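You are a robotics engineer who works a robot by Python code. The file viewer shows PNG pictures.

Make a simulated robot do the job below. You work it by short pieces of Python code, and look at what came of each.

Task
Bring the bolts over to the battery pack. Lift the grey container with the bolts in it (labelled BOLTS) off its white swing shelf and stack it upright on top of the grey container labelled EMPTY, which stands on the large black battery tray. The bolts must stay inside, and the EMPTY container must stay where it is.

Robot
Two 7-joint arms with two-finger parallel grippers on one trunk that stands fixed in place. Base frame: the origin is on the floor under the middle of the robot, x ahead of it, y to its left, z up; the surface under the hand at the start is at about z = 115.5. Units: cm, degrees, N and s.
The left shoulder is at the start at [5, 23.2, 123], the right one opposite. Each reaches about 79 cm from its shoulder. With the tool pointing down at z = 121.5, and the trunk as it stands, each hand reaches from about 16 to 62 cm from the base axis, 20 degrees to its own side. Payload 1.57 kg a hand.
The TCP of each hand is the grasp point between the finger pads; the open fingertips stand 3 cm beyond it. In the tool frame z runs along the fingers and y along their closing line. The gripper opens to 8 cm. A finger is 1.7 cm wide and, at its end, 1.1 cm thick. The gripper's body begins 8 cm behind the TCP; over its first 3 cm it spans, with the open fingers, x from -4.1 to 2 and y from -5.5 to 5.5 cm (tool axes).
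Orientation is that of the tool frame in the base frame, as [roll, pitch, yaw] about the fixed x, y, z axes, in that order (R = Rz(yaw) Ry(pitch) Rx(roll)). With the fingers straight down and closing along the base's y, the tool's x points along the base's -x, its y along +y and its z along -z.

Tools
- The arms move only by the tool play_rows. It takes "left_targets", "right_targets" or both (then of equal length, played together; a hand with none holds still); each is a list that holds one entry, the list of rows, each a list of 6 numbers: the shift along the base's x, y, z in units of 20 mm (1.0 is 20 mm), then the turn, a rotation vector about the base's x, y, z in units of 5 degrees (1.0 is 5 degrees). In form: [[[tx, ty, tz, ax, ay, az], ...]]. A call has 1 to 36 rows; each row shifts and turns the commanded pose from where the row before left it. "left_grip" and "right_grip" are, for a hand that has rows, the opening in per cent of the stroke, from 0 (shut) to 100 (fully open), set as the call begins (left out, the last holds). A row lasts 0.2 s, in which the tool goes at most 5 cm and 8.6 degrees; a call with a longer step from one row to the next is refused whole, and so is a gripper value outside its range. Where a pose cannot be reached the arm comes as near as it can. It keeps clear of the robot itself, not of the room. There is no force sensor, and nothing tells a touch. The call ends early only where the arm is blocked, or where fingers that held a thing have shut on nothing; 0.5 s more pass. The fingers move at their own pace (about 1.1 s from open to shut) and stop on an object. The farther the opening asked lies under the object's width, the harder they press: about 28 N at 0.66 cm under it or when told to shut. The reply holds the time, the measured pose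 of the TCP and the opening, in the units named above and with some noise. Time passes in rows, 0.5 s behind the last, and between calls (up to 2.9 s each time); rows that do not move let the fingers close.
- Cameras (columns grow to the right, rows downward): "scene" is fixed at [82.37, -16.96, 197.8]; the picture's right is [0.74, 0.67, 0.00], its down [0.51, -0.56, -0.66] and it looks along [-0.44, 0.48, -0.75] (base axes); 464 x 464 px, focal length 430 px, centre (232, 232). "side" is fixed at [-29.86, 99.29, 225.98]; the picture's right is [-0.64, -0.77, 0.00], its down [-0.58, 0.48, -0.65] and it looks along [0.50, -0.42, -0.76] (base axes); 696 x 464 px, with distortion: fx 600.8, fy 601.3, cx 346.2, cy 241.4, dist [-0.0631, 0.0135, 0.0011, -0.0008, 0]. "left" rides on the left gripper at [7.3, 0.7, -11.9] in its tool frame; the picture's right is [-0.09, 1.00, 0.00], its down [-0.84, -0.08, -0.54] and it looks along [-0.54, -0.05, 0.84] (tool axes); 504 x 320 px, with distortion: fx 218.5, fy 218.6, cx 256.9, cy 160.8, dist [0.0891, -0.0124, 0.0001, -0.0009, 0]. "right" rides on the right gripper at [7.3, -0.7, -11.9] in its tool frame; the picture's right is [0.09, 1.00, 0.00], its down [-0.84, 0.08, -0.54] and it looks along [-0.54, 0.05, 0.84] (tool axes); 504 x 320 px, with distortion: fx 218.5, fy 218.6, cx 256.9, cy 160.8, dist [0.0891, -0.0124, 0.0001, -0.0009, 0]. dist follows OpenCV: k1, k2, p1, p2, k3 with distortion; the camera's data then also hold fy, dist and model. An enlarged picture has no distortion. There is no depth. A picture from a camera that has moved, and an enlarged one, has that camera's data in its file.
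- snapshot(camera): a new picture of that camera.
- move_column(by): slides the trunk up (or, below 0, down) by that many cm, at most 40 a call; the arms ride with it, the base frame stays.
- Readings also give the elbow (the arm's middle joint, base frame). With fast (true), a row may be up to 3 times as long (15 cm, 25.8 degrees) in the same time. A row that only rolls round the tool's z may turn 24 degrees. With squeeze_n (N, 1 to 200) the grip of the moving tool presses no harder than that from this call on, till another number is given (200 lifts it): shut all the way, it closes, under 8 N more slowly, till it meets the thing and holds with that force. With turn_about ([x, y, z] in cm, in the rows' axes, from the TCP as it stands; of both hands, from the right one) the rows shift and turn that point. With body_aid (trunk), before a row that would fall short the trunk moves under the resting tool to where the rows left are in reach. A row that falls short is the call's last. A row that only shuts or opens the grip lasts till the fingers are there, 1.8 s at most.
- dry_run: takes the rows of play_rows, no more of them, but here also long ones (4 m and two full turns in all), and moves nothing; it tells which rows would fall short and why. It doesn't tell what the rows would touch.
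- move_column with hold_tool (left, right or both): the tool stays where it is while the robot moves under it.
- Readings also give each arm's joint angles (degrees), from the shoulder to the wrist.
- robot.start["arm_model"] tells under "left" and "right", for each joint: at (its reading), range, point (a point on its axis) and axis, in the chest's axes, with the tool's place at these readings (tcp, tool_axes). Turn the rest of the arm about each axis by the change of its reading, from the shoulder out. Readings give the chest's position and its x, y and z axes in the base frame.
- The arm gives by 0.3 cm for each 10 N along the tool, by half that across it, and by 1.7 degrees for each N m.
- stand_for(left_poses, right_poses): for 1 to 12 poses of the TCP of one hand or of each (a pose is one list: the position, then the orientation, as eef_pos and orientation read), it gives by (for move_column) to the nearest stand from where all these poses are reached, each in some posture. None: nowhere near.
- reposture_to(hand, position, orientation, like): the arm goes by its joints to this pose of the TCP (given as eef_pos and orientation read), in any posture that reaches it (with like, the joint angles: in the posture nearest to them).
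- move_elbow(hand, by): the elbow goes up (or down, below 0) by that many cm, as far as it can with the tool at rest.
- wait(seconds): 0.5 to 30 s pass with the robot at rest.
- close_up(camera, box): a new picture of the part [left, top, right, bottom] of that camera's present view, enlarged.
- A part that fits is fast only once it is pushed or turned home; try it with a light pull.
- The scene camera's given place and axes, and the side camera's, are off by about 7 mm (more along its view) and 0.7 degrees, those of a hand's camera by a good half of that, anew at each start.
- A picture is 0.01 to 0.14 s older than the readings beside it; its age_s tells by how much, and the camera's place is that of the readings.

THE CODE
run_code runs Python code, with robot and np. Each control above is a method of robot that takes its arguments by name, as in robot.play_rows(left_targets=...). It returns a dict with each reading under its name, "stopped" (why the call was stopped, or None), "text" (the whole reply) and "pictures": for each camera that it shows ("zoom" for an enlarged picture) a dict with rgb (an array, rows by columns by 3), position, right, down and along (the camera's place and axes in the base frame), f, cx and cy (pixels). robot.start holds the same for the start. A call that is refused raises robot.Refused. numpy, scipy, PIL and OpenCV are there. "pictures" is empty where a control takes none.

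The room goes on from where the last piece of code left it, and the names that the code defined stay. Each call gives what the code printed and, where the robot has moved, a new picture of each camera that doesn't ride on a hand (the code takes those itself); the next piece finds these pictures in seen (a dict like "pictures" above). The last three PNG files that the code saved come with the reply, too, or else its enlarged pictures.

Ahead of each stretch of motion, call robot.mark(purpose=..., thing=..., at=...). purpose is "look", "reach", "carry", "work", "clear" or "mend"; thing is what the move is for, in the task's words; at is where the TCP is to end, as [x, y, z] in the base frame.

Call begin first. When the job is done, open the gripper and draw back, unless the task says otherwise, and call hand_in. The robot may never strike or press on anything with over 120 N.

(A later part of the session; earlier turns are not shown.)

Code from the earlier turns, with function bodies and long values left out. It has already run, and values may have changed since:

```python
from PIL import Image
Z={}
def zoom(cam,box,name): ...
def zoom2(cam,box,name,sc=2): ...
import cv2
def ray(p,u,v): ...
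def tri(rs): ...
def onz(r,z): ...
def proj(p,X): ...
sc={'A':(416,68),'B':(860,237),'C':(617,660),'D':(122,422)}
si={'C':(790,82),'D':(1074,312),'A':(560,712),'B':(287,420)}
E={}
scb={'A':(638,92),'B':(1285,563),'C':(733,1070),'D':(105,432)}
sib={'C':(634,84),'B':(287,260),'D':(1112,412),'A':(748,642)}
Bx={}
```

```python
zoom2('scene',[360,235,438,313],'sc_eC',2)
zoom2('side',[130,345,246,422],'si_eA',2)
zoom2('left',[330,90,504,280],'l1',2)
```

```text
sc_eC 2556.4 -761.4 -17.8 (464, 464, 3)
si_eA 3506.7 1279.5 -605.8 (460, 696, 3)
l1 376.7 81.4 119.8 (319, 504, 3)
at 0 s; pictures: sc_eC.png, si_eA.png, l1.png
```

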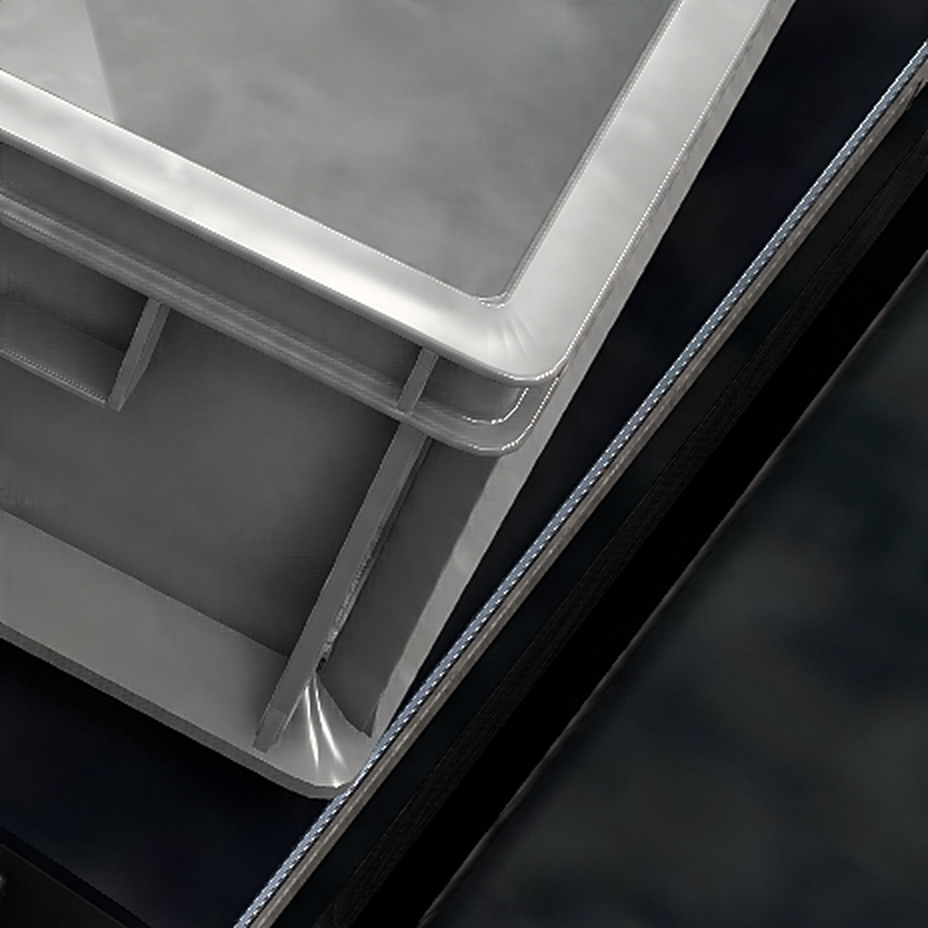

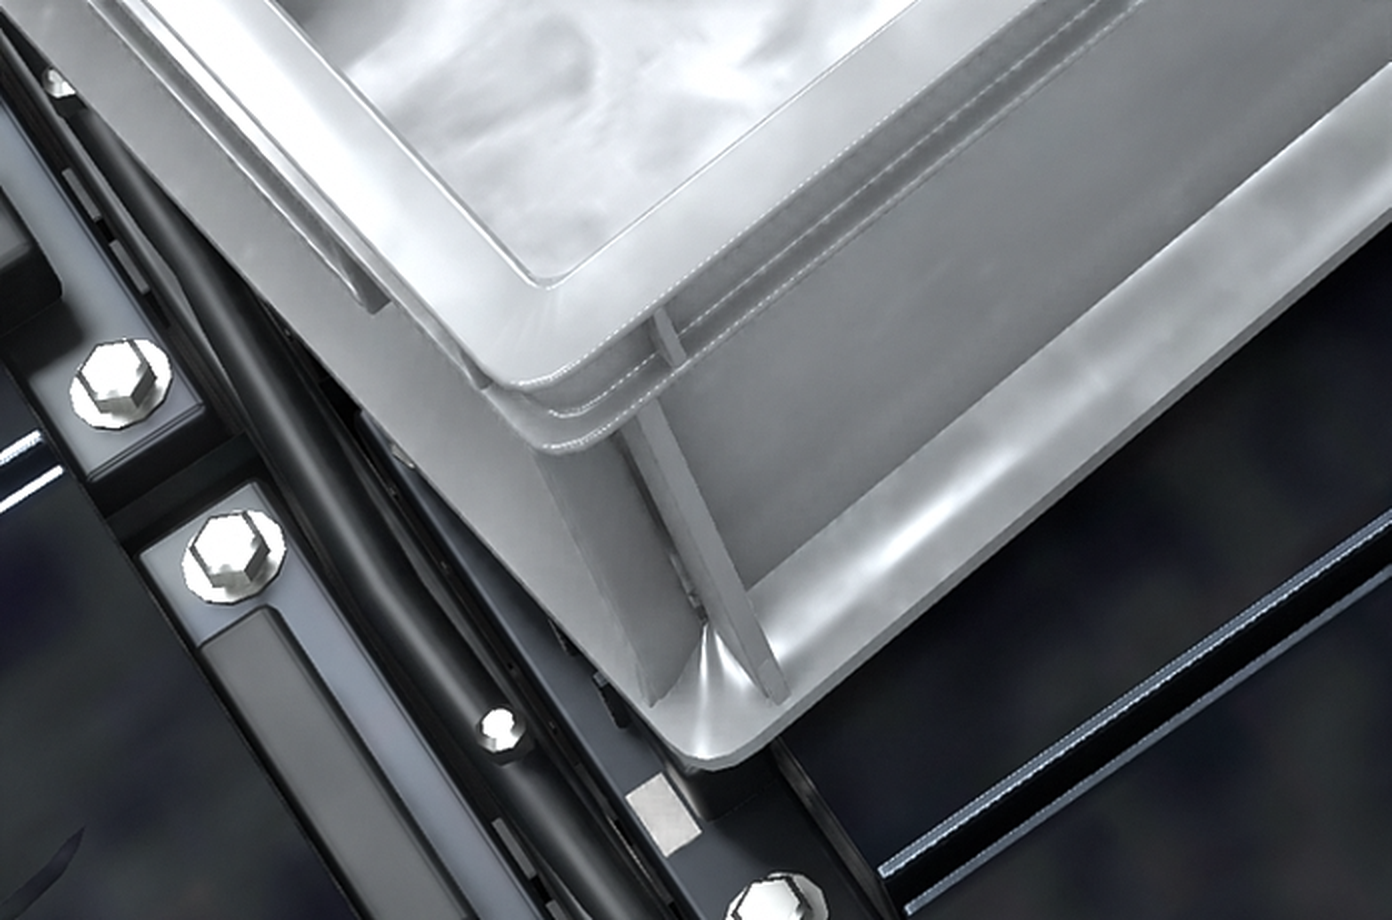

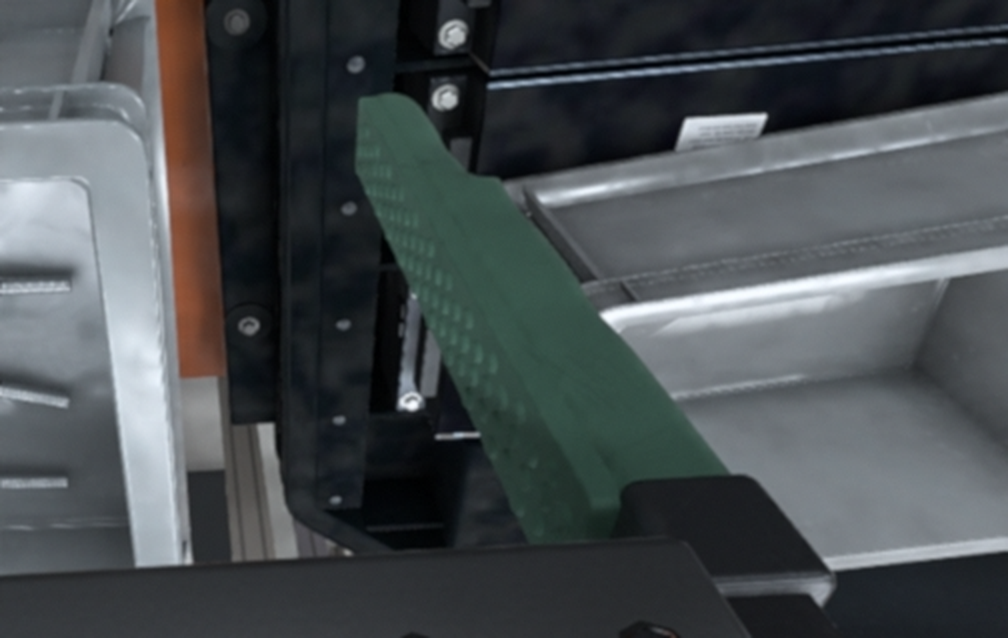

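```python
from scipy.optimize import least_squares
from scipy.spatial.transform import Rotation as Ro
Z['scene']=robot.start['pictures']['scene']
cam_of=lambda n:{'sc':'scene','si':'side','l0':'left','l1':'left','r0':'right'}[n[:2]]
obs=[]
def ob(pt,name,u,v,s=2,sig=1.0): obs.append((pt,name,u/s,v/s,sig))
for k in 'ABCD':
    ob('E'+k,'sc_e',*sc[k],sig=1.5);ob('E'+k,'si_e',*si[k],sig=1.5)
    ob('B'+k,'si_b',*sib[k],sig=1.5)
    if k!='D': ob('B'+k,'sc_b',*scb[k],s=3,sig=1)
ob('BC','sc_bC',384,280,sig=2);ob('BA','si_bA',642,193,sig=2);ob('BB','si_bB',437,215,sig=2);ob('BA','l0',812,293);ob('BA','l1',88,176)
ob('EC','sc_eC',500,310,sig=2);ob('EA','si_eA',545,295,sig=2);ob('ED','r0',940,398,sig=2);ob('EC','r0',815,597,sig=2)
ob('BDf','r0',347,27);ob('BAf','r0',755,91);ob('BCf','r0',309,479);ob('BAf','sc_b',676,358,s=3);ob('BCf','si_b',607,308);ob('BCf','si_bB',1325,342,sig=3)
ob('EAf','sc_e',373,281);ob('ECf','si_e',824,258);ob('EBf','l1',914,368,sig=2)
for i,(a,b) in enumerate(zip([(356,64),(348,208),(343,325),(338,420),(335,500),(445,97),(453,34),(249,325)],[(1330,497),(1211,377),(1100,267),(996,164),(900,69),(1210,524),(1257,575),(1177,217)])):
    ob('p%d'%i,'l1',*a,sig=.7);ob('p%d'%i,'si_e',*b)
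ob('p8','l1',236,20);ob('p8','si_b',170,765)
for i,a in zip([2,3,4],[(628,626),(709,684),(797,747)]): ob('p%d'%i,'scene',*a,sig=.7)
ob('L+-','si_bA',785,72,sig=3);ob('L--','si_bA',853,124,sig=3);ob('L--','l0',686,248,sig=2);ob('L+-','l0',702,318,sig=2);ob('L-+','l1',359,98,sig=2);ob('L++','l1',356,171,sig=2)
ob('R--','r0',230,276,sig=2);ob('R+-','r0',234,325,sig=2);ob('R-+','r0',518,305,sig=2);ob('R++','r0',505,352,sig=2);ob('R+-','si_b',1027,207,sig=2);ob('R--','si_b',1053,226,sig=2);ob('R++','sc_b',347,301,s=3,sig=2)
def corr(p,c):
    R=Ro.from_rotvec(np.radians(c[3:6])).as_matrix();q=dict(p)
    q['position']=np.array(p['position'])+c[:3]
    for k in ['right','down','along']: q[k]=R@np.array(p[k])
    return q
def Rz(a): return Ro.from_euler('z',a,degrees=True).as_matrix()
sgB={'A':(-1,1),'B':(1,1),'C':(1,-1),'D':(-1,-1)}
sgE={'A':(1,1),'B':(1,-1),'C':(-1,-1),'D':(-1,1)}
P0=[tri([ray(Z[n],u,v) for (pt,n,u,v,s) in obs if pt=='p%d'%i])[0] for i in range(9)]
cams=['scene','side','left','right']
def unpack(x):
    C={c:x[6*i:6*i+6] for i,c in enumerate(cams)}
    return C,x[24:28],x[28:32],x[32:39],x[39:].reshape(-1,3)
def point(pt,b,e,d,P):
    if pt[0]=='p': return P[int(pt[1:])]
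    if pt[0] in 'LR':
        t=np.array([19.35,28.88,138.15]) if pt[0]=='L' else np.array([28.27,3.2,142.87])
        return t+np.array([(1 if pt[1]=='+' else -1)*d[5],(1 if pt[2]=='+' else -1)*4,-d[6]])
    q,sg=(b,sgB) if pt[0]=='B' else (e,sgE)
    s=sg[pt[1]]
    l=np.array([s[0]*d[0],s[1]*d[1],0]) if len(pt)==2 else np.array([s[0]*(d[0]-d[2]),s[1]*(d[1]-d[2]),-d[3]])
    return q[:3]+Rz(q[3])@l
def res(x,verbose=False):
    C,b,e,d,P=unpack(x);r=[]
    for pt,n,u,v,s in obs:
        w=(proj(corr(Z[n],C[cam_of(n)]),point(pt,b,e,d,P))[0]-[u,v])/s
        if verbose and abs(w).max()>1.2: print(pt,n,w)
        r+=list(w)
    for c in cams:
        k=1 if c in('scene','side') else .55
        r+=list(C[c][:3]/(.6*k))+list(C[c][3:]/(.5*k))
    r+=[d[4],(d[5]-.8)/.1,(d[6]-3)/.1]
    return np.array(r)
x0=np.r_[np.zeros(24),39.4,11.6,132.7,-2,54.6,71.9,115.5,96.5,18.25,13.25,.3,16.5,0,.8,3,np.ravel(P0)]
sol=least_squares(res,x0,loss='soft_l1');res(sol.x,True)
C,b,e,d,P=unpack(sol.x)
sd=np.sqrt(np.diag(np.linalg.inv(sol.jac.T@sol.jac)))
print(C);print('bolts',b,sd[24:28]);print('empty',e,sd[28:32]);print(d);print(P)
```

```text
BB sc_b [ 1.48 -0.26]
BC sc_b [0.12 1.3 ]
EBf l1 [-1.42 -0.44]
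p8 l1 [ -0.15 151.47]
{'scene': array([-0.04,  0.38, -0.3 , -0.29,  0.34, -0.13]), 'side': array([0.18, 0.44, 0.03, 0.7 , 0.15, 0.23]), 'left': array([ 0.24, -0.04, -0.5 , -0.12, -0.1 ,  0.04]), 'right': array([ 0.63,  0.16, -0.13,  0.07, -0.07,  0.39])}
bolts [ 39.21  12.71 132.33  -1.94] [0.1  0.09 0.16 0.18]
empty [ 54.57  73.47 114.7   96.46] [0.23 0.21 0.26 0.21]
[18.38 13.4   0.96 16.2  -0.    0.8   2.95]
[[33.16 41.96 95.18]
 [45.64 41.88 95.2 ]
 [58.   41.92 95.43]
 [70.59 41.93 95.32]
 [83.02 41.97 95.35]
 [36.74 49.08 94.59]
 [31.83 49.15 94.54]
 [60.06 33.46 92.26]
 [61.66 32.31 89.76]]
at 0 s; pictures: none, as the robot has not moved
```

```python
obs=[o for o in obs if o[0]!='p8']; ob('p7','si_b',170,765)
sol=least_squares(res,sol.x[:-3],loss='soft_l1');res(sol.x,True)
C,b,e,d,P=unpack(sol.x)
print(C);print('bolts',b);print('empty',e);print(d)
ZC=lambda n:corr(Z[n],C[cam_of(n)])
def tobox(r,q):
    o,dd=r;R=Rz(q[3]);return R.T@(o-q[:3]),R.T@dd
def line2(n,u,v,q,ax,s=2):
    o,dd=tobox(ray(ZC(n),u/s,v/s),q);return np.array([o[ax],o[2]]),np.array([dd[ax],dd[2]])
def isect(l1,l2):
    t=np.linalg.solve(np.c_[l1[1],-l2[1]],l2[0]-l1[0]);return l1[0]+t[0]*l1[1]
# -x short wall, seen by left hand cam and side cam
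for nm,a,c in [('rim inner',(750,296),(750,124)),('rim outer',(750,239),(800,190)),('flange2 outer',(750,198),(800,259)),('bottom flange outer',(700,84),(800,645)),('wall/bottom flange',(700,147),(750,522))]:
    print(nm,isect(line2('l0',*a,b,0),line2('si_bA',*c,b,0)))
# long wall (+y), assuming y=15
for nm,n,c in [('rim outer','si_bB',(700,538)),('flange2','si_bB',(700,618)),('bottom','si_bA',(250,590)),('junction','si_bA',(250,405))]:
    o,dd=line2(n,*c,b,1);print(nm,[(y,round(o[1]+dd[1]*(y-o[0])/dd[0],2)) for y in (12.5,13,14.8,15,15.2)])
print('shelf corner',tri([ray(ZC('si_bB'),228/2,697/2),ray(ZC('sc_b'),1382/3,877/3)]))
for u,v in [(124,632),(390,913)]: print(onz(ray(ZC('scene'),u/2,v/2),115.5))
print('post',tri([ray(ZC('si_b'),170/2,224/2),ray(ZC('scene'),705/2,945/2)]),tri([ray(ZC('si_b'),196/2,478/2),ray(ZC('scene'),622/2,691/2)]),tri([ray(ZC('si_b'),0/2,316/2),ray(ZC('scene'),799/2,825/2)]))
```

```text
BB sc_b [ 1.51 -0.28]
BC sc_b [0.12 1.31]
EBf l1 [-1.45 -0.49]
{'scene': array([-0.02,  0.38, -0.3 , -0.29,  0.35, -0.12]), 'side': array([0.15, 0.45, 0.01, 0.68, 0.14, 0.25]), 'left': array([ 0.25, -0.05, -0.5 , -0.07, -0.07,  0.02]), 'right': array([ 0.63,  0.16, -0.13,  0.07, -0.08,  0.4 ])}
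bolts [ 39.21  12.71 132.33  -1.93]
empty [ 54.55  73.48 114.7   96.48]
[18.38 13.4   0.97 16.19  0.    0.8   2.95]
rim inner [-18.53   0.27]
rim outer [-19.2   -1.56]
flange2 outer [-20.06  -2.16]
bottom flange outer [-19.63 -16.43]
wall/bottom flange [-17.45 -15.07]
rim outer [(12.5, np.float64(-3.92)), (13, np.float64(-3.24)), (14.8, np.float64(-0.81)), (15, np.float64(-0.54)), (15.2, np.float64(-0.27))]
flange2 [(12.5, np.float64(-6.03)), (13, np.float64(-5.34)), (14.8, np.float64(-2.85)), (15, np.float64(-2.57)), (15.2, np.float64(-2.3))]
bottom [(12.5, np.float64(-19.75)), (13, np.float64(-18.97)), (14.8, np.float64(-16.14)), (15, np.float64(-15.82)), (15.2, np.float64(-15.51))]
junction [(12.5, np.float64(-14.63)), (13, np.float64(-13.88)), (14.8, np.float64(-11.18)), (15, np.float64(-10.88)), (15.2, np.float64(-10.58))]
shelf corner (array([ 64.15,  26.4 , 115.16]), [np.float64(0.03754976562291794), np.float64(0.037549765622917744)])
[ 22.65  -6.75 115.5 ]
[ 63.9   -6.84 115.5 ]
post (array([ 86.14,  11.46, 110.42]), [np.float64(0.6206054795045353), np.float64(0.6206054795045338)]) (array([ 65.7 ,  26.3 , 110.29]), [np.float64(0.012348810681680119), np.float64(0.012348810681676755)]) (array([ 86.87,  26.46, 109.98]), [np.float64(0.016748810255737812), np.float64(0.01674881025577109)])
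at 0 s; pictures: none, as the robot has not moved
```

```python
for u,v in [(488,135),(645,182),(447,253),(588,294),(410,350),(384,429),(503,456)]:
    X=onz(ray(ZC('r0'),u/2,v/2),116.9);print(Rz(b[3]).T@(X-b[:3]))
o,dd=ray(ZC('l1'),622/2,487/2);X=o+dd*(28.88+4-o[1])/dd[1];print('finger mount',X-[19.35,28.88,138.15])
Rdown=np.diag([-1.,1,-1])
def Rx(a): return Ro.from_euler('x',a,degrees=True).as_matrix()
def grasp_local(t,depth=6.5):
    R=Rx(-t)@Rdown;ty=R[:,1];tz=R[:,2]
    I=np.array([0,13.4,0]);O=np.array([0,15.08,-2.4])
    p=ty*(I@ty+O@ty)/2+tz*(I@tz+depth)
    return p,R,(O-I)@ty
pl,Rl,w=grasp_local(14);print(pl,Rl,w,'outer tip',pl+3*Rl[:,2]+w/2*Rl[:,1])
rpy=lambda R:Ro.from_matrix(R).as_euler('xyz',degrees=True)
pg=b[:3]+Rz(b[3])@pl;Rg=Rz(b[3])@Rl
pe=e[:3]+[0,0,16.1]+Rz(e[3])@pl;Re=Rz(e[3])@Rl
print(pg,rpy(Rg),pe,rpy(Re))
print(robot.stand_for(left_poses=[list(pg)+list(rpy(Rg)),list(pe)+list(rpy(Re)),list(pe+[0,0,14])+list(rpy(Re))])['text'])
try: print(robot.stand_for(right_poses=[[56.7,54,128,180,0,180]])['text'])
except Exception as ex: print(ex)
def mkrows(p0,R0,poses):
    rows=[]
    for p,R in poses:
        rows.append([float(x) for x in np.r_[(p-p0)/2,np.degrees(Ro.from_matrix(R@R0.T).as_rotvec())/5]]);p0,R0=p,R
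    return rows
def slerp(R0,R1,s): return Ro.from_rotvec(s*Ro.from_matrix(R1@R0.T).as_rotvec()).as_matrix()@R0
sm=lambda s:(lambda x:x*x*(3-2*x))(np.clip(s,0,1))
def meas(r): return np.array(r['left_eef_pos']),Ro.from_euler('xyz',r['left_orientation'],degrees=True).as_matrix()
p0,R0=meas(robot.start)
ppre=pg-12.5*Rg[:,2];print(ppre)
print(robot.dry_run(left_targets=[mkrows(p0,R0,[(ppre,Rg),(pg,Rg),(pg+[0,0,4],Rg),((pg+pe)/2+[0,0,5],slerp(Rg,Re,.5)),(pe+[0,0,5],Re),(pe,Re),(pe-14*Re[:,2],Re)])])['text'])
```

```text
[-12.96  -3.19 -15.43]
[-11.55   7.56 -15.43]
[ -5.24  -4.26 -15.43]
[ -3.57   6.46 -15.43]
[  2.64  -5.59 -15.43]
[ 10.37  -6.57 -15.43]
[ 11.96   4.09 -15.43]
finger mount [-1.45  4.    7.09]
[ 0.   12.9  -6.57] [[-1.    0.    0.  ]
 [ 0.    0.97 -0.24]
 [ 0.   -0.24 -0.97]] 2.2107093695828763 outer tip [ 0.   13.25 -9.75]
[ 39.64  25.61 125.76] [-166.      0.    178.07] [ 41.73  72.02 124.23] [-166.      0.    -83.52]
by: None
by: None
[ 39.75  28.63 137.89]
left hand would fall short: row 5, 6, 7 (row 5: the arm is stretched; short by 9.4 cm and 19.0 degrees; no clear posture reaches the last pose from here; with body_aid the robot looks for a place from which the rows are in reach)
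at 0 s; pictures: scene, side
```

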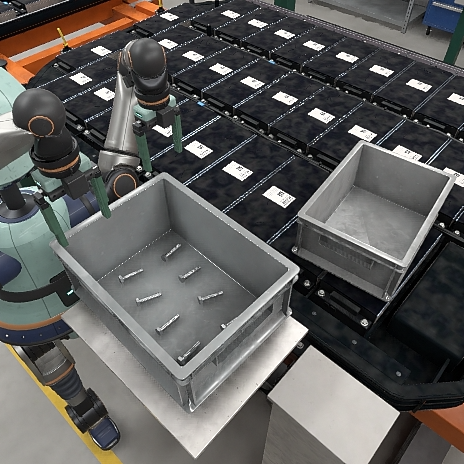

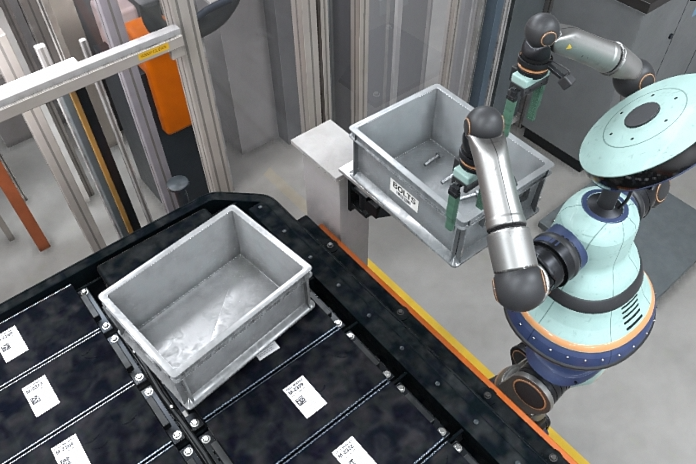

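```python
AM=robot.start['arm_model']
def fk(q,side='left',allp=False):
    m=AM[side];R=np.eye(3);t=np.zeros(3);pts=[];axs=[]
    for i in range(7):
        a=np.array(m['axis'][i]);a/=np.linalg.norm(a);p=np.array(m['point'][i])
        pts.append(R@p+t);axs.append(R@a)
        Ri=Ro.from_rotvec(a*np.radians(q[i]-m['at'][i])).as_matrix()
        t=t+R@(p-Ri@p);R=R@Ri
    out=(R@np.array(m['tcp'])+t,R@np.array(m['tool_axes']).T)
    return out+(np.array(pts),np.array(axs)) if allp else out
q0=np.array(AM['left']['at'])
for el in [2,10,20,30,40,50,60,80,102.8]:
    q=q0.copy();q[3]=el;_,_,pts,_=fk(q,allp=True);print(el,np.linalg.norm(pts[5]-pts[1]))
def Ry(a): return Ro.from_euler('y',a,degrees=True).as_matrix()
def grasp2(t,pit,x,depth=6.3):
    R=Rx(-t)@Ry(-pit)@Rdown;ty=R[:,1];tz=R[:,2]
    I=np.array([x,13.4,0]);O=np.array([x,15.08,-2.4])
    return I+ty*((O-I)@ty)/2+tz*depth,R
def world(q,pl,Rl,dz=0): return q[:3]+[0,0,dz]+Rz(q[3])@pl,Rz(q[3])@Rl
for pit in [0,5,10,15,20,30]:
    out=[]
    for x in [0,-2,-4,-6,-8]:
        p,R=world(e,*grasp2(14,pit,x),16.1+3);out.append(np.linalg.norm(p-21*R[:,2]-[5,23.21,127.5]))
    print(pit,np.array(out))
```

```text
2 58.008794300290155
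10 58.07607836828268
20 57.76249892830593
30 57.00943411115262
40 55.8226201244727
50 54.21109766228685
60 52.18714389235614
80 46.966657530405996
102.8 39.28674458389242
0 [61.15 59.72 58.32 56.95 55.62]
5 [60.22 58.81 57.43 56.08 54.78]
10 [59.29 57.89 56.54 55.22 53.94]
15 [58.36 56.99 55.66 54.36 53.11]
20 [57.45 56.1  54.79 53.52 52.3 ]
30 [55.7  54.4  53.13 51.91 50.74]
at 0 s; pictures: none, as the robot has not moved
```

```python
PL=lambda p,R:[float(x) for x in list(p)+list(rpy(R))]
for t in [14,17]:
  for pit in [0,5,10,15,20,25,30]:
    out=[]
    for x in [0,-2,-4,-6,-8,-10]:
        g=grasp2(t,pit,x)
        r=robot.stand_for(left_poses=[PL(*world(e,*g,16.1+2.5)),PL(*world(e,*g,16.1))]);out.append(r['by'])
    print(t,pit,out)
```

```text
14 0 [None, None, None, None, None, None]
14 5 [None, None, None, None, None, 0.0]
14 10 [None, None, None, None, None, 0.0]
14 15 [None, None, None, None, 0.0, 0.0]
14 20 [None, None, None, 0.0, 0.0, 0.0]
14 25 [None, None, None, 0.0, 0.0, 0.0]
14 30 [None, None, 0.0, 0.0, 0.0, 0.0]
17 0 [None, None, None, None, None, None]
17 5 [None, None, None, None, None, 0.0]
17 10 [None, None, None, None, 0.0, 0.0]
17 15 [None, None, None, None, 0.0, 0.0]
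17 20 [None, None, None, 0.0, 0.0, 0.0]
17 25 [None, None, 0.0, 0.0, 0.0, 0.0]
17 30 [None, None, 0.0, 0.0, 0.0, 0.0]
at 0 s; pictures: scene, side
```

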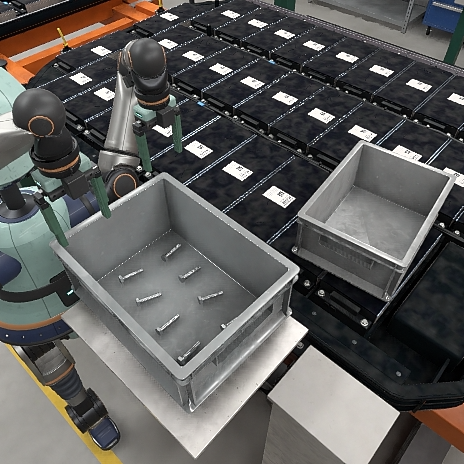

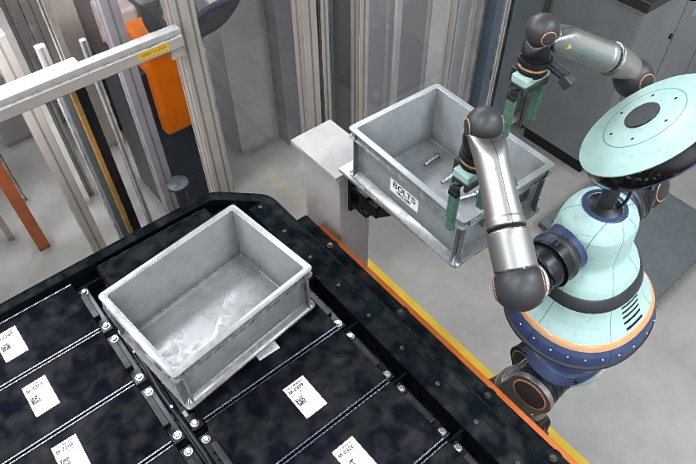

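```python
rng=np.array(AM['left']['range'])
def ik(p,R,h,qi,side='left',reg=1e-3):
    def f(q):
        a,B=fk(q,side);return np.r_[a+[0,0,h]-p,np.degrees(Ro.from_matrix(B@R.T).as_rotvec())*.4,(q-qi)*reg]
    s=least_squares(f,np.clip(qi,rng[:,0]+.6,rng[:,1]-.6),bounds=(rng[:,0]+.5,rng[:,1]-.5));return s.x,np.linalg.norm(s.fun[:6])
for pit,x in [(0,-6),(0,-8),(0,-10),(5,-10),(5,-6),(10,-4),(10,-6),(10,-8),(15,-6),(15,-8),(20,-4),(20,-6),(25,-4),(30,-2),(30,-4)]:
    p,R=world(e,*grasp2(14,pit,x),18.6)
    for h in [123,127.5]:
        q,er=ik(p,R,h,np.array([120,50,90,40,0,100,-30.]));print(pit,x,h,round(np.linalg.norm(p-21*R[:,2]-[5,23.21,h]),1),q.round(0),round(er,2))
def dry(g,dz=0):
    pg,Rg=world(b,*g,dz);pe,Re=world(e,*g,16.1+dz)
    return robot.dry_run(left_targets=[mkrows(p0,R0,[(pg-12.5*Rg[:,2],Rg),(pg,Rg),(pg+[0,0,3],Rg)]+[(pg+(pe-pg)*s+[0,0,3],slerp(Rg,Re,s)) for s in np.linspace(.1,1,10)]+[(pe,Re),(pe-12*Re[:,2],Re)])])['text']
for pit,x in [(0,-6),(0,-8),(0,-10),(10,-4),(10,-6),(10,-8),(15,-6),(20,-4),(20,-6),(30,0),(30,-4)]:
    print(pit,x,dry(grasp2(14,pit,x),-4.5))
```

```text
0 -6 123 58.5 [ 131.   43.  129.    8.   30.  101. -135.] 0.3
0 -6 127.5 56.8 [ 140.   39.  139.   32.   14.   84. -137.] 0.0
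0 -8 123 57.2 [ 141.   36.  136.   28.   17.   91. -135.] 0.0
0 -8 127.5 55.4 [ 146.   36.  143.   43.    6.   79. -134.] 0.0
0 -10 123 56.0 [ 147.   32.  140.   39.   10.   86. -133.] 0.0
0 -10 127.5 54.2 [ 151.   35.  146.   50.    1.   75. -131.] 0.0
5 -10 123 55.2 [ 149.   30.  141.   44.    4.   80. -131.] 0.0
5 -10 127.5 53.3 [ 152.   33.  146.   55.   -4.   70. -128.] 0.0
5 -6 123 57.6 [ 137.   38.  132.   22.   19.   91. -136.] 0.0
5 -6 127.5 55.9 [ 144.   37.  141.   39.    7.   77. -135.] 0.0
10 -4 123 58.1 [ 131.   42.  126.   10.   26.   93. -136.] 0.0
10 -4 127.5 56.4 [ 141.   37.  138.   36.    7.   75. -136.] 0.0
10 -6 123 56.8 [ 142.   34.  135.   32.   11.   82. -135.] 0.0
10 -6 127.5 55.0 [ 146.   35.  142.   45.    0.   71. -132.] 0.0
10 -8 123 55.6 [ 147.   31.  139.   42.    4.   77. -132.] 0.0
10 -8 127.5 53.8 [ 151.   33.  145.   52.   -5.   68. -129.] 0.0
15 -6 123 55.9 [ 145.   32.  136.   39.    4.   75. -133.] 0.0
15 -6 127.5 54.2 [ 149.   33.  143.   50.   -6.   65. -129.] 0.0
15 -8 123 54.7 [ 149.   29.  140.   47.   -2.   72. -129.] 0.0
15 -8 127.5 52.9 [ 152.   31.  145.   57.  -10.   63. -125.] 0.0
20 -4 123 56.3 [ 143.   32.  134.   36.    4.   73. -134.] 0.0
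20 -4 127.5 54.6 [ 146.   34.  140.   48.   -6.   62. -129.] 0.0
20 -6 123 55.1 [ 147.   29.  137.   45.   -2.   69. -130.] 0.0
20 -6 127.5 53.3 [ 150.   32.  143.   55.  -11.   60. -125.] 0.0
25 -4 123 55.5 [ 145.   30.  135.   42.   -3.   66. -130.] 0.0
25 -4 127.5 53.8 [ 148.   32.  141.   52.  -12.   57. -125.] 0.0
30 -2 123 55.9 [ 143.   31.  133.   40.   -3.   63. -130.] 0.0
30 -2 127.5 54.2 [ 145.   32.  139.   50.  -12.   54. -125.] 0.0
30 -4 123 54.6 [ 147.   28.  136.   48.   -9.   60. -126.] 0.0
30 -4 127.5 53.0 [ 148.   30.  141.   56.  -17.   52. -121.] 0.0
0 -6 left hand would fall short: row 15 (row 15: the arm is stretched; short by 2.1 cm and 0.0 degrees; no clear posture reaches the last pose from here; it does with the tool turned by [11.0, -9.0, 3.0] degrees about the base axes; with body_aid the robot looks for a place from which the rows are in reach)
0 -8 every row is in reach
0 -10 every row is in reach
10 -4 every row is in reach
10 -6 every row is in reach
10 -8 every row is in reach
15 -6 every row is in reach
20 -4 every row is in reach
20 -6 every row is in reach
30 0 every row is in reach
30 -4 every row is in reach
at 0 s; pictures: scene, side
```

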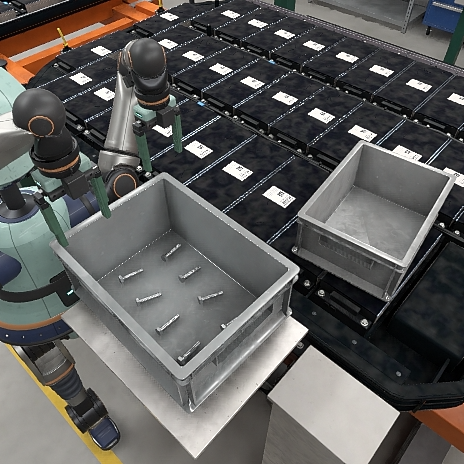

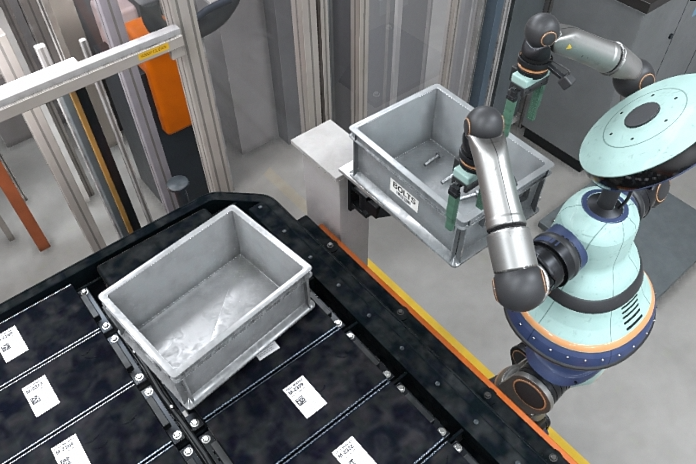

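```python
from scipy.optimize import linprog
def maxW(t,pit,x,mu,N=28,depth=6.3,com=(0,0,-11)):
    p,R=grasp2(t,pit,x,depth);tx,ty,tz=R.T
    I=np.array([x,13.4,0]);O=np.array([x,15.08,-2.4]);w=(O-I)@ty
    cs=[]
    for s in(-.8,.8):
        for Q,n,f in((I,ty,0),(O,-ty,1)):
            lam=(s-(Q-p)@tx)/tx[0];cs.append((Q+[lam,0,0],n,f))
        cs.append((p+3*tz+w/2*ty+s*tx,np.array([0,-1.,0]),1))
    cols=[];sq=[]
    for Q,n,f in cs:
        a=np.array([1.,0,0]);c=np.cross(n,a)
        for th in np.linspace(0,2*np.pi,16,endpoint=False):
            F=n+mu*(np.cos(th)*a+np.sin(th)*c);cols.append(np.r_[F,np.cross(Q-com,F),abs(F@ty)/2])
    A=np.c_[np.array(cols).T,[0,0,-1,0,0,0,0]]
    r=linprog(np.r_[np.zeros(len(cols)),-1],A_eq=A,b_eq=[0,0,0,0,0,0,N]);return r.x[-1] if r.success else 0
for pit,x in [(0,0),(0,-7),(5,-5.5),(10,-4.2),(15,-3),(15,-3.5),(20,-1.8),(20,-2.5),(25,-0.5),(30,0),(30,-2)]:
    p,R=world(e,*grasp2(14,pit,x),18.6)
    print(pit,x,round(np.linalg.norm(p-21*R[:,2]-[5,23.21,127.5]),1),[round(maxW(14,pit,x,mu),1) for mu in(.4,.6,.8,1,1.5)])
```

```text
0 0 61.0 [np.float64(16.6), np.float64(20.4), np.float64(21.2), np.float64(21.9), np.float64(23.8)]
0 -7 56.1 [np.float64(6.1), np.float64(17.0), np.float64(20.4), np.float64(21.3), np.float64(23.4)]
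5 -5.5 56.2 [np.float64(12.5), np.float64(19.2), np.float64(20.7), np.float64(21.6), np.float64(23.5)]
10 -4.2 56.2 [np.float64(14.5), np.float64(20.1), np.float64(20.9), np.float64(21.7), np.float64(23.6)]
15 -3 56.1 [np.float64(14.5), np.float64(16.3), np.float64(17.3), np.float64(18.3), np.float64(20.7)]
15 -3.5 55.8 [np.float64(14.3), np.float64(16.2), np.float64(17.3), np.float64(18.3), np.float64(20.7)]
20 -1.8 56.1 [np.float64(12.1), np.float64(13.4), np.float64(14.6), np.float64(15.6), np.float64(18.1)]
20 -2.5 55.6 [np.float64(12.1), np.float64(13.5), np.float64(14.6), np.float64(15.7), np.float64(18.1)]
25 -0.5 56.1 [np.float64(10.1), np.float64(11.4), np.float64(12.5), np.float64(13.7), np.float64(16.1)]
30 0 55.5 [np.float64(8.7), np.float64(9.9), np.float64(11.0), np.float64(12.1), np.float64(14.6)]
30 -2 54.2 [np.float64(8.8), np.float64(10.1), np.float64(11.2), np.float64(12.2), np.float64(14.7)]
at 0 s; pictures: none, as the robot has not moved
```

```python
G=grasp2(15,12,-3.8,6.3)
pg,Rg=world(b,*G);print(pg,rpy(Rg))
def bez(Ps,s):
    Ps=[np.array(p,float) for p in Ps]
    while len(Ps)>1: Ps=[a+(c-a)*s for a,c in zip(Ps,Ps[1:])]
    return Ps[0]
n=16
ctrl=[p0,p0+[9,0,0.5],pg-12*Rg[:,2],pg]
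path=[(bez(ctrl,sm(i/n)),slerp(R0,Rg,sm(i/(n*.7)))) for i in range(1,n+1)]
for p,R in path:
    L=lambda v:Rz(b[3]).T@(p+R@np.array(v)-b[:3])
    print(L([0,-4,3]),L([0,4,3]),L([7.3,.7,-11.9]),L([2,0,-8]))
rows=mkrows(p0,R0,path);print(np.abs(rows).max(0))
print(robot.dry_run(left_targets=[rows])['text'])
print(dry(grasp2(18,12,-3.8),-4.5),dry(grasp2(12,12,-3.8),-4.5),dry(grasp2(4,12,-3.8),-4.5))
```

```text
[ 37.15  25.68 126.09] [-164.68   11.59 -178.78]
[-19.95  11.48   2.88] [-20.24  19.48   2.83] [-27.49  16.01  17.72] [-22.15  15.47  13.84]
[-19.07  11.46   2.98] [-19.35  19.46   2.8 ] [-26.8   16.23  17.65] [-21.41  15.63  13.85]
[-17.74  11.44   3.12] [-18.01  19.42   2.74] [-25.75  16.55  17.51] [-20.29  15.86  13.84]
[-16.08  11.4    3.23] [-16.33  19.37   2.62] [-24.43  16.94  17.27] [-18.88  16.13  13.76]
[-14.21  11.34   3.27] [-14.43  19.28   2.39] [-22.93  17.34  16.88] [-17.29  16.42  13.55]
[-12.25  11.25   3.16] [-12.43  19.16   1.99] [-21.34  17.72  16.3 ] [-15.61  16.69  13.16]
[-10.3   11.11   2.81] [-10.44  18.98   1.38] [-19.75  18.03  15.48] [-13.93  16.88  12.54]
[-8.46 10.92  2.18] [-8.56 18.74  0.51] [-18.22  18.22  14.38] [-12.33  16.98  11.63]
[-6.81 10.65  1.21] [-6.86 18.43 -0.66] [-16.8   18.26  13.03] [-10.86  16.95  10.42]
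[-5.38 10.31 -0.09] [-5.4  18.05 -2.1 ] [-15.55  18.13  11.44] [-9.57 16.77  8.95]
[-4.22  9.91 -1.68] [-4.22 17.63 -3.75] [-14.46  17.82   9.72] [-8.46 16.44  7.28]
[-3.32  9.47 -3.43] [-3.32 17.2  -5.51] [-13.56  17.39   7.96] [-7.56 16.01  5.52]
[-2.66  9.03 -5.15] [-2.66 16.76 -7.22] [-12.9   16.95   6.24] [-6.9  15.57  3.8 ]
[-2.21  8.64 -6.64] [-2.21 16.37 -8.71] [-12.45  16.56   4.76] [-6.45 15.18  2.32]
[-1.95  8.37 -7.66] [-1.95 16.09 -9.73] [-12.19  16.29   3.73] [-6.2  14.91  1.29]
[-1.87  8.27 -8.04] [ -1.87  15.99 -10.11] [-12.1   16.18   3.35] [-6.11 14.81  0.91]
[0.95 0.23 0.88 0.4  0.31 0.01]
every row is in reach
every row is in reach every row is in reach left hand would fall short: row 13, 15 (row 13: the arm is stretched; short by 0.3 cm and 1.0 degrees; no clear posture reaches the last pose from here; it does with the tool turned by [4.0, -29.0, -6.0] degrees about the base axes; with body_aid the robot looks for a place from which the rows are in reach)
at 0 s; pictures: scene, side
```

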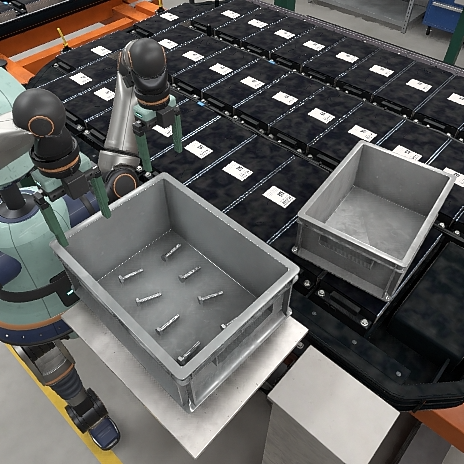

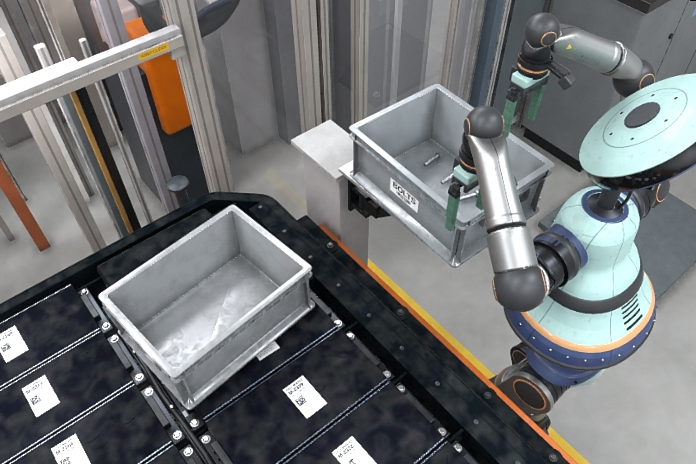

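```python
G=grasp2(15,12,-4.0,6.3);pg,Rg=world(b,*G)
n=14
ctrl=[p0,p0+[9,0,0.5],pg-12*Rg[:,2],pg]
path=[(bez(ctrl,sm(i/n)),slerp(R0,Rg,sm(i/(n*.7)))) for i in range(1,n+1)]
cmd=[p0,R0]
def play(path,**kw):
    global cmd,last
    last=robot.play_rows(left_targets=[mkrows(cmd[0],cmd[1],path)],**kw)
    cmd=[path[-1][0].copy(),path[-1][1].copy()]
    p,R=meas(last);print(last['text']);print('stopped',last['stopped'],'err',p-cmd[0],np.degrees(Ro.from_matrix(R@cmd[1].T).as_rotvec()))
robot.mark(purpose='reach',thing='grey container labelled BOLTS',at=[float(v) for v in pg])
play(path)
zoom2('side',[330,70,570,280],'si_1')
zoom2('scene',[170,150,290,270],'sc_1')
r=robot.snapshot(camera='left');Z['l0_1']=r['pictures']['left'];Image.fromarray(Z['l0_1']['rgb']).resize((1008,640),Image.LANCZOS).save('l.png')
```

```text
t: 3.3
left_eef_pos: [37.15, 25.69, 125.91]
left_orientation: [-164.8, 11.5, -178.8]
left_grip_width: 8.0
left_joint angles: [-4.4, 130.2, 28.2, 108.9, -38.6, 76.0, -148.5]
left_elbow: [8.16, 45.08, 142.52]
right_eef_pos: [28.25, 3.2, 142.86]
right_orientation: [179.9, 0.0, 179.9]
right_grip_width: 7.97
right_joint angles: [158.9, -5.2, -107.5, 51.6, -20.6, 115.2, -117.5]
right_elbow: [16.09, -18.7, 149.67]
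left joints allow a turn about the tool's z of: [30.0, -330.0]
trunk travel left (down, up): [-39.8, 4.5]
chest position: [0.01, 0.04, 123.0]
chest axes: [[1.0, 0.0, 0.0], [0.0, 1.0, 0.0], [0.0, 0.0, 1.0]]
stopped None err [ 0.2   0.   -0.18] [0.12 0.09 0.01]
si_1 1297.7 120.0 375.7 (460, 696, 3)
sc_1 1661.6 239.7 317.1 (464, 464, 3)
at 3 s; pictures: scene, side, si_1.png, sc_1.png, l.png
```

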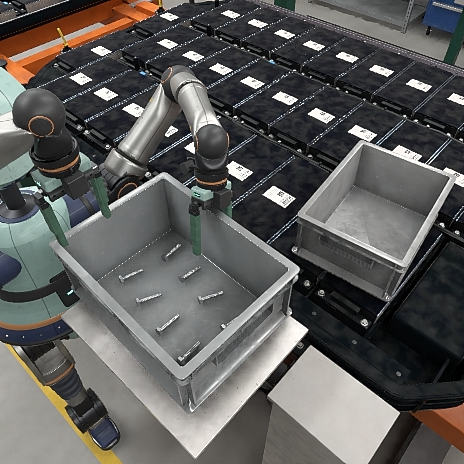

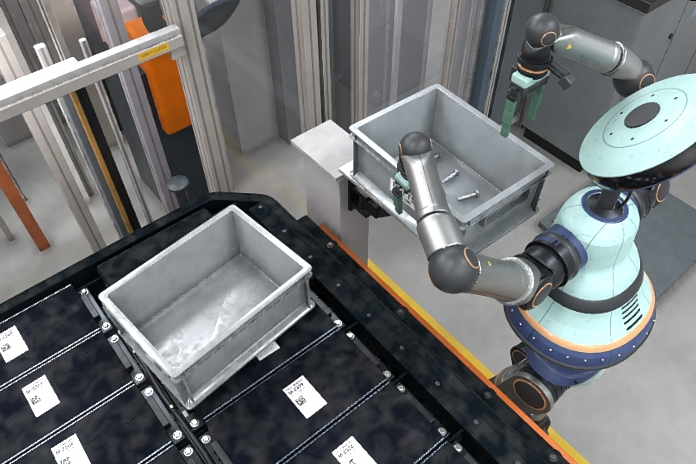

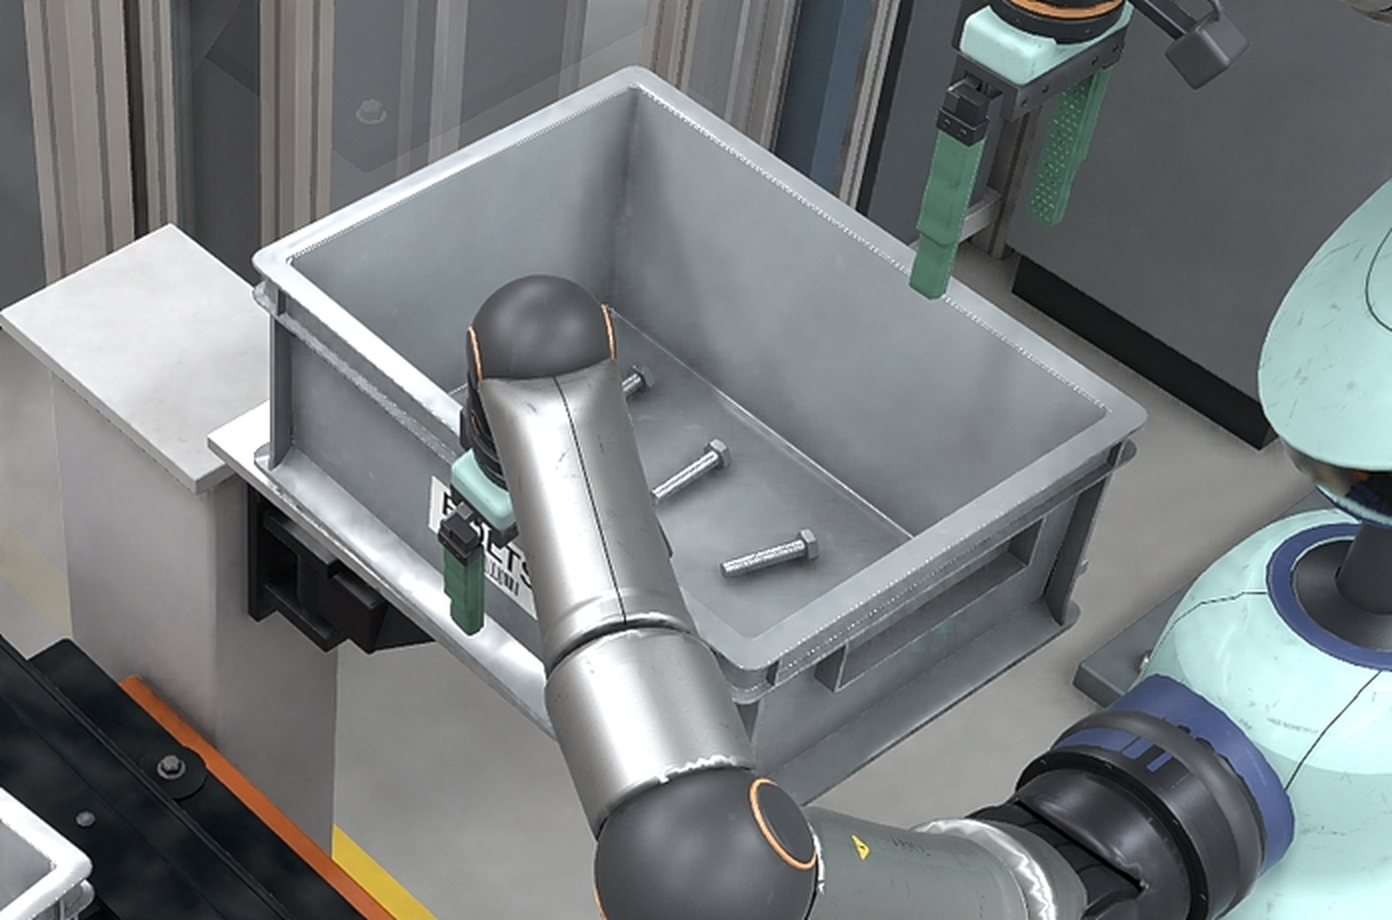

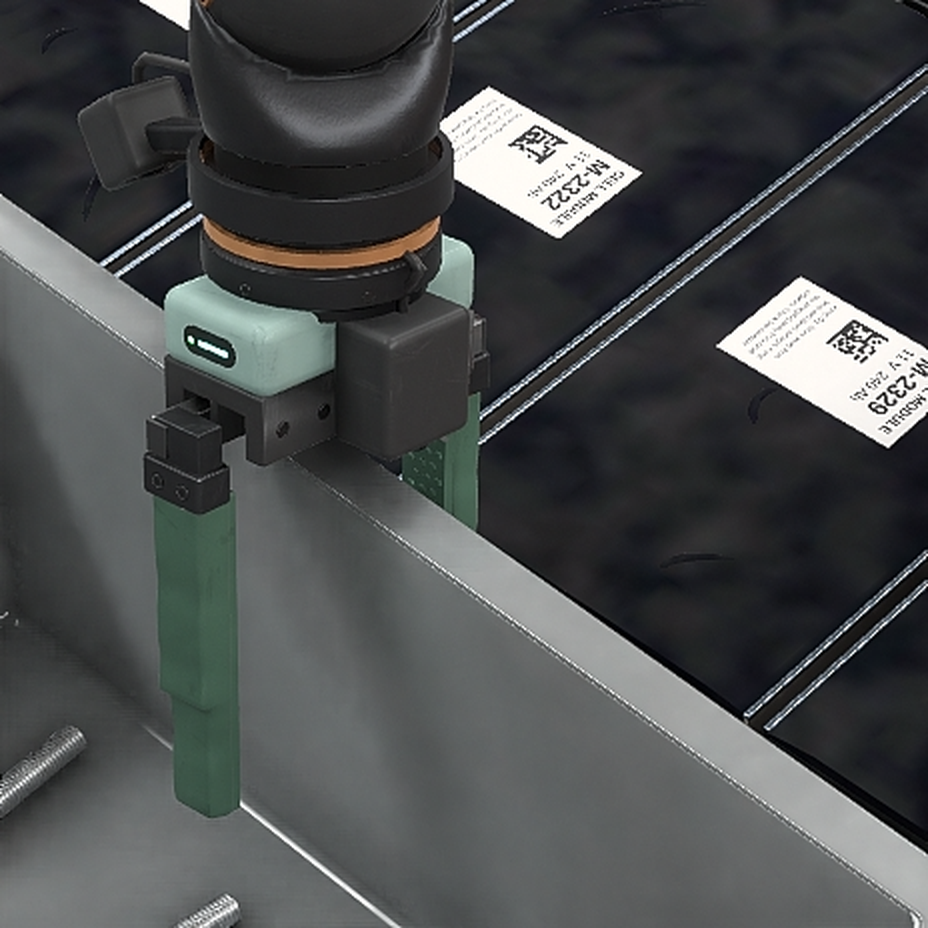

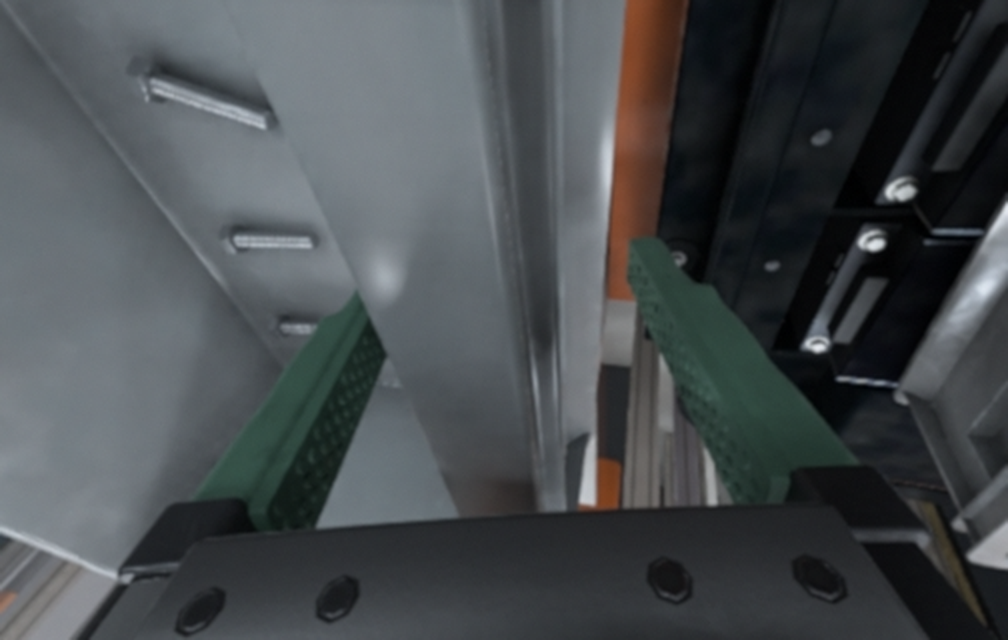

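```python
def handcorr(p,R):
    D=R@R0.T;return corr(p,np.r_[D@C['left'][:3],D@C['left'][3:]])
pm,Rm=meas(last)
hc=handcorr(Z['l0_1'],Rm)
im=cv2.resize(Z['l0_1']['rgb'],(1008,640),interpolation=cv2.INTER_CUBIC).copy()
for y,z,col in [(13.4,0,(255,0,0)),(15.08,-.3,(0,255,0)),(15.08,-2.4,(0,0,255)),(15.08,-16,(255,255,0))]:
    X=np.array([b[:3]+Rz(b[3])@[x,y,z] for x in np.linspace(-12,20,60)])
    for u,v in proj(hc,X)*2: cv2.circle(im,(int(u),int(v)),2,col,-1)
Image.fromarray(im).save('l.png')
print(Rz(b[3]).T@(hc['position']-b[:3]))
```

```text
[-11.8   15.87   2.76]
at 3 s; pictures: l.png
```

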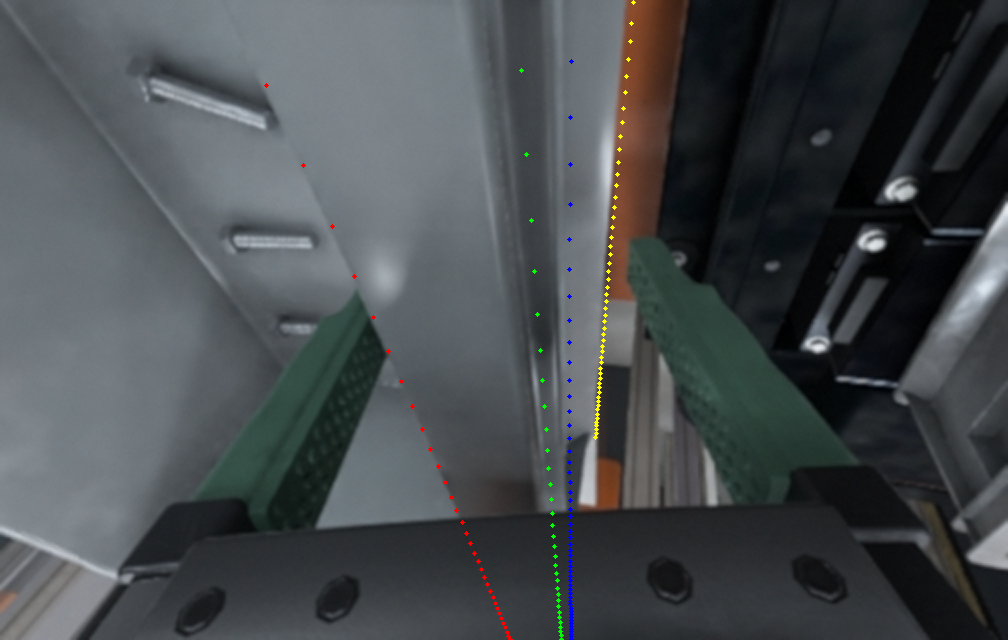

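```python
play([(pg,Rg)],left_grip=0,squeeze_n=9)
def look(tag):
    r=robot.snapshot(camera='left');Z['l0_'+tag]=r['pictures']['left'];Image.fromarray(Z['l0_'+tag]['rgb']).resize((1008,640),Image.LANCZOS).save('l.png')
zoom2('side',[330,70,570,280],'si_2')
zoom2('scene',[40,160,310,430],'sc_2',3)
look('2')
```

```text
t: 7.7
left_eef_pos: [37.13, 25.74, 125.88]
left_orientation: [-165.8, 11.6, -178.9]
left_grip_width: 2.35
left_joint angles: [-4.2, 130.7, 28.2, 109.1, -39.0, 76.1, -148.2]
left_elbow: [8.16, 44.74, 143.06]
right_eef_pos: [28.27, 3.21, 142.85]
right_orientation: [179.9, 0.0, 179.9]
right_grip_width: 7.97
right_joint angles: [158.9, -5.2, -107.5, 51.6, -20.6, 115.2, -117.5]
right_elbow: [16.09, -18.7, 149.67]
left joints allow a turn about the tool's z of: [30.0, -330.0]
trunk travel left (down, up): [-39.8, 4.5]
chest position: [0.02, 0.04, 123.0]
chest axes: [[1.0, 0.0, -0.0002], [0.0, 1.0, 0.0], [0.0002, 0.0, 1.0]]
stopped None err [ 0.18  0.05 -0.21] [1.1  0.01 0.11]
si_2 1297.7 120.0 375.7 (460, 696, 3)
sc_2 738.5 330.0 123.7 (464, 464, 3)
at 8 s; pictures: scene, side, si_2.png, sc_2.png, l.png
```

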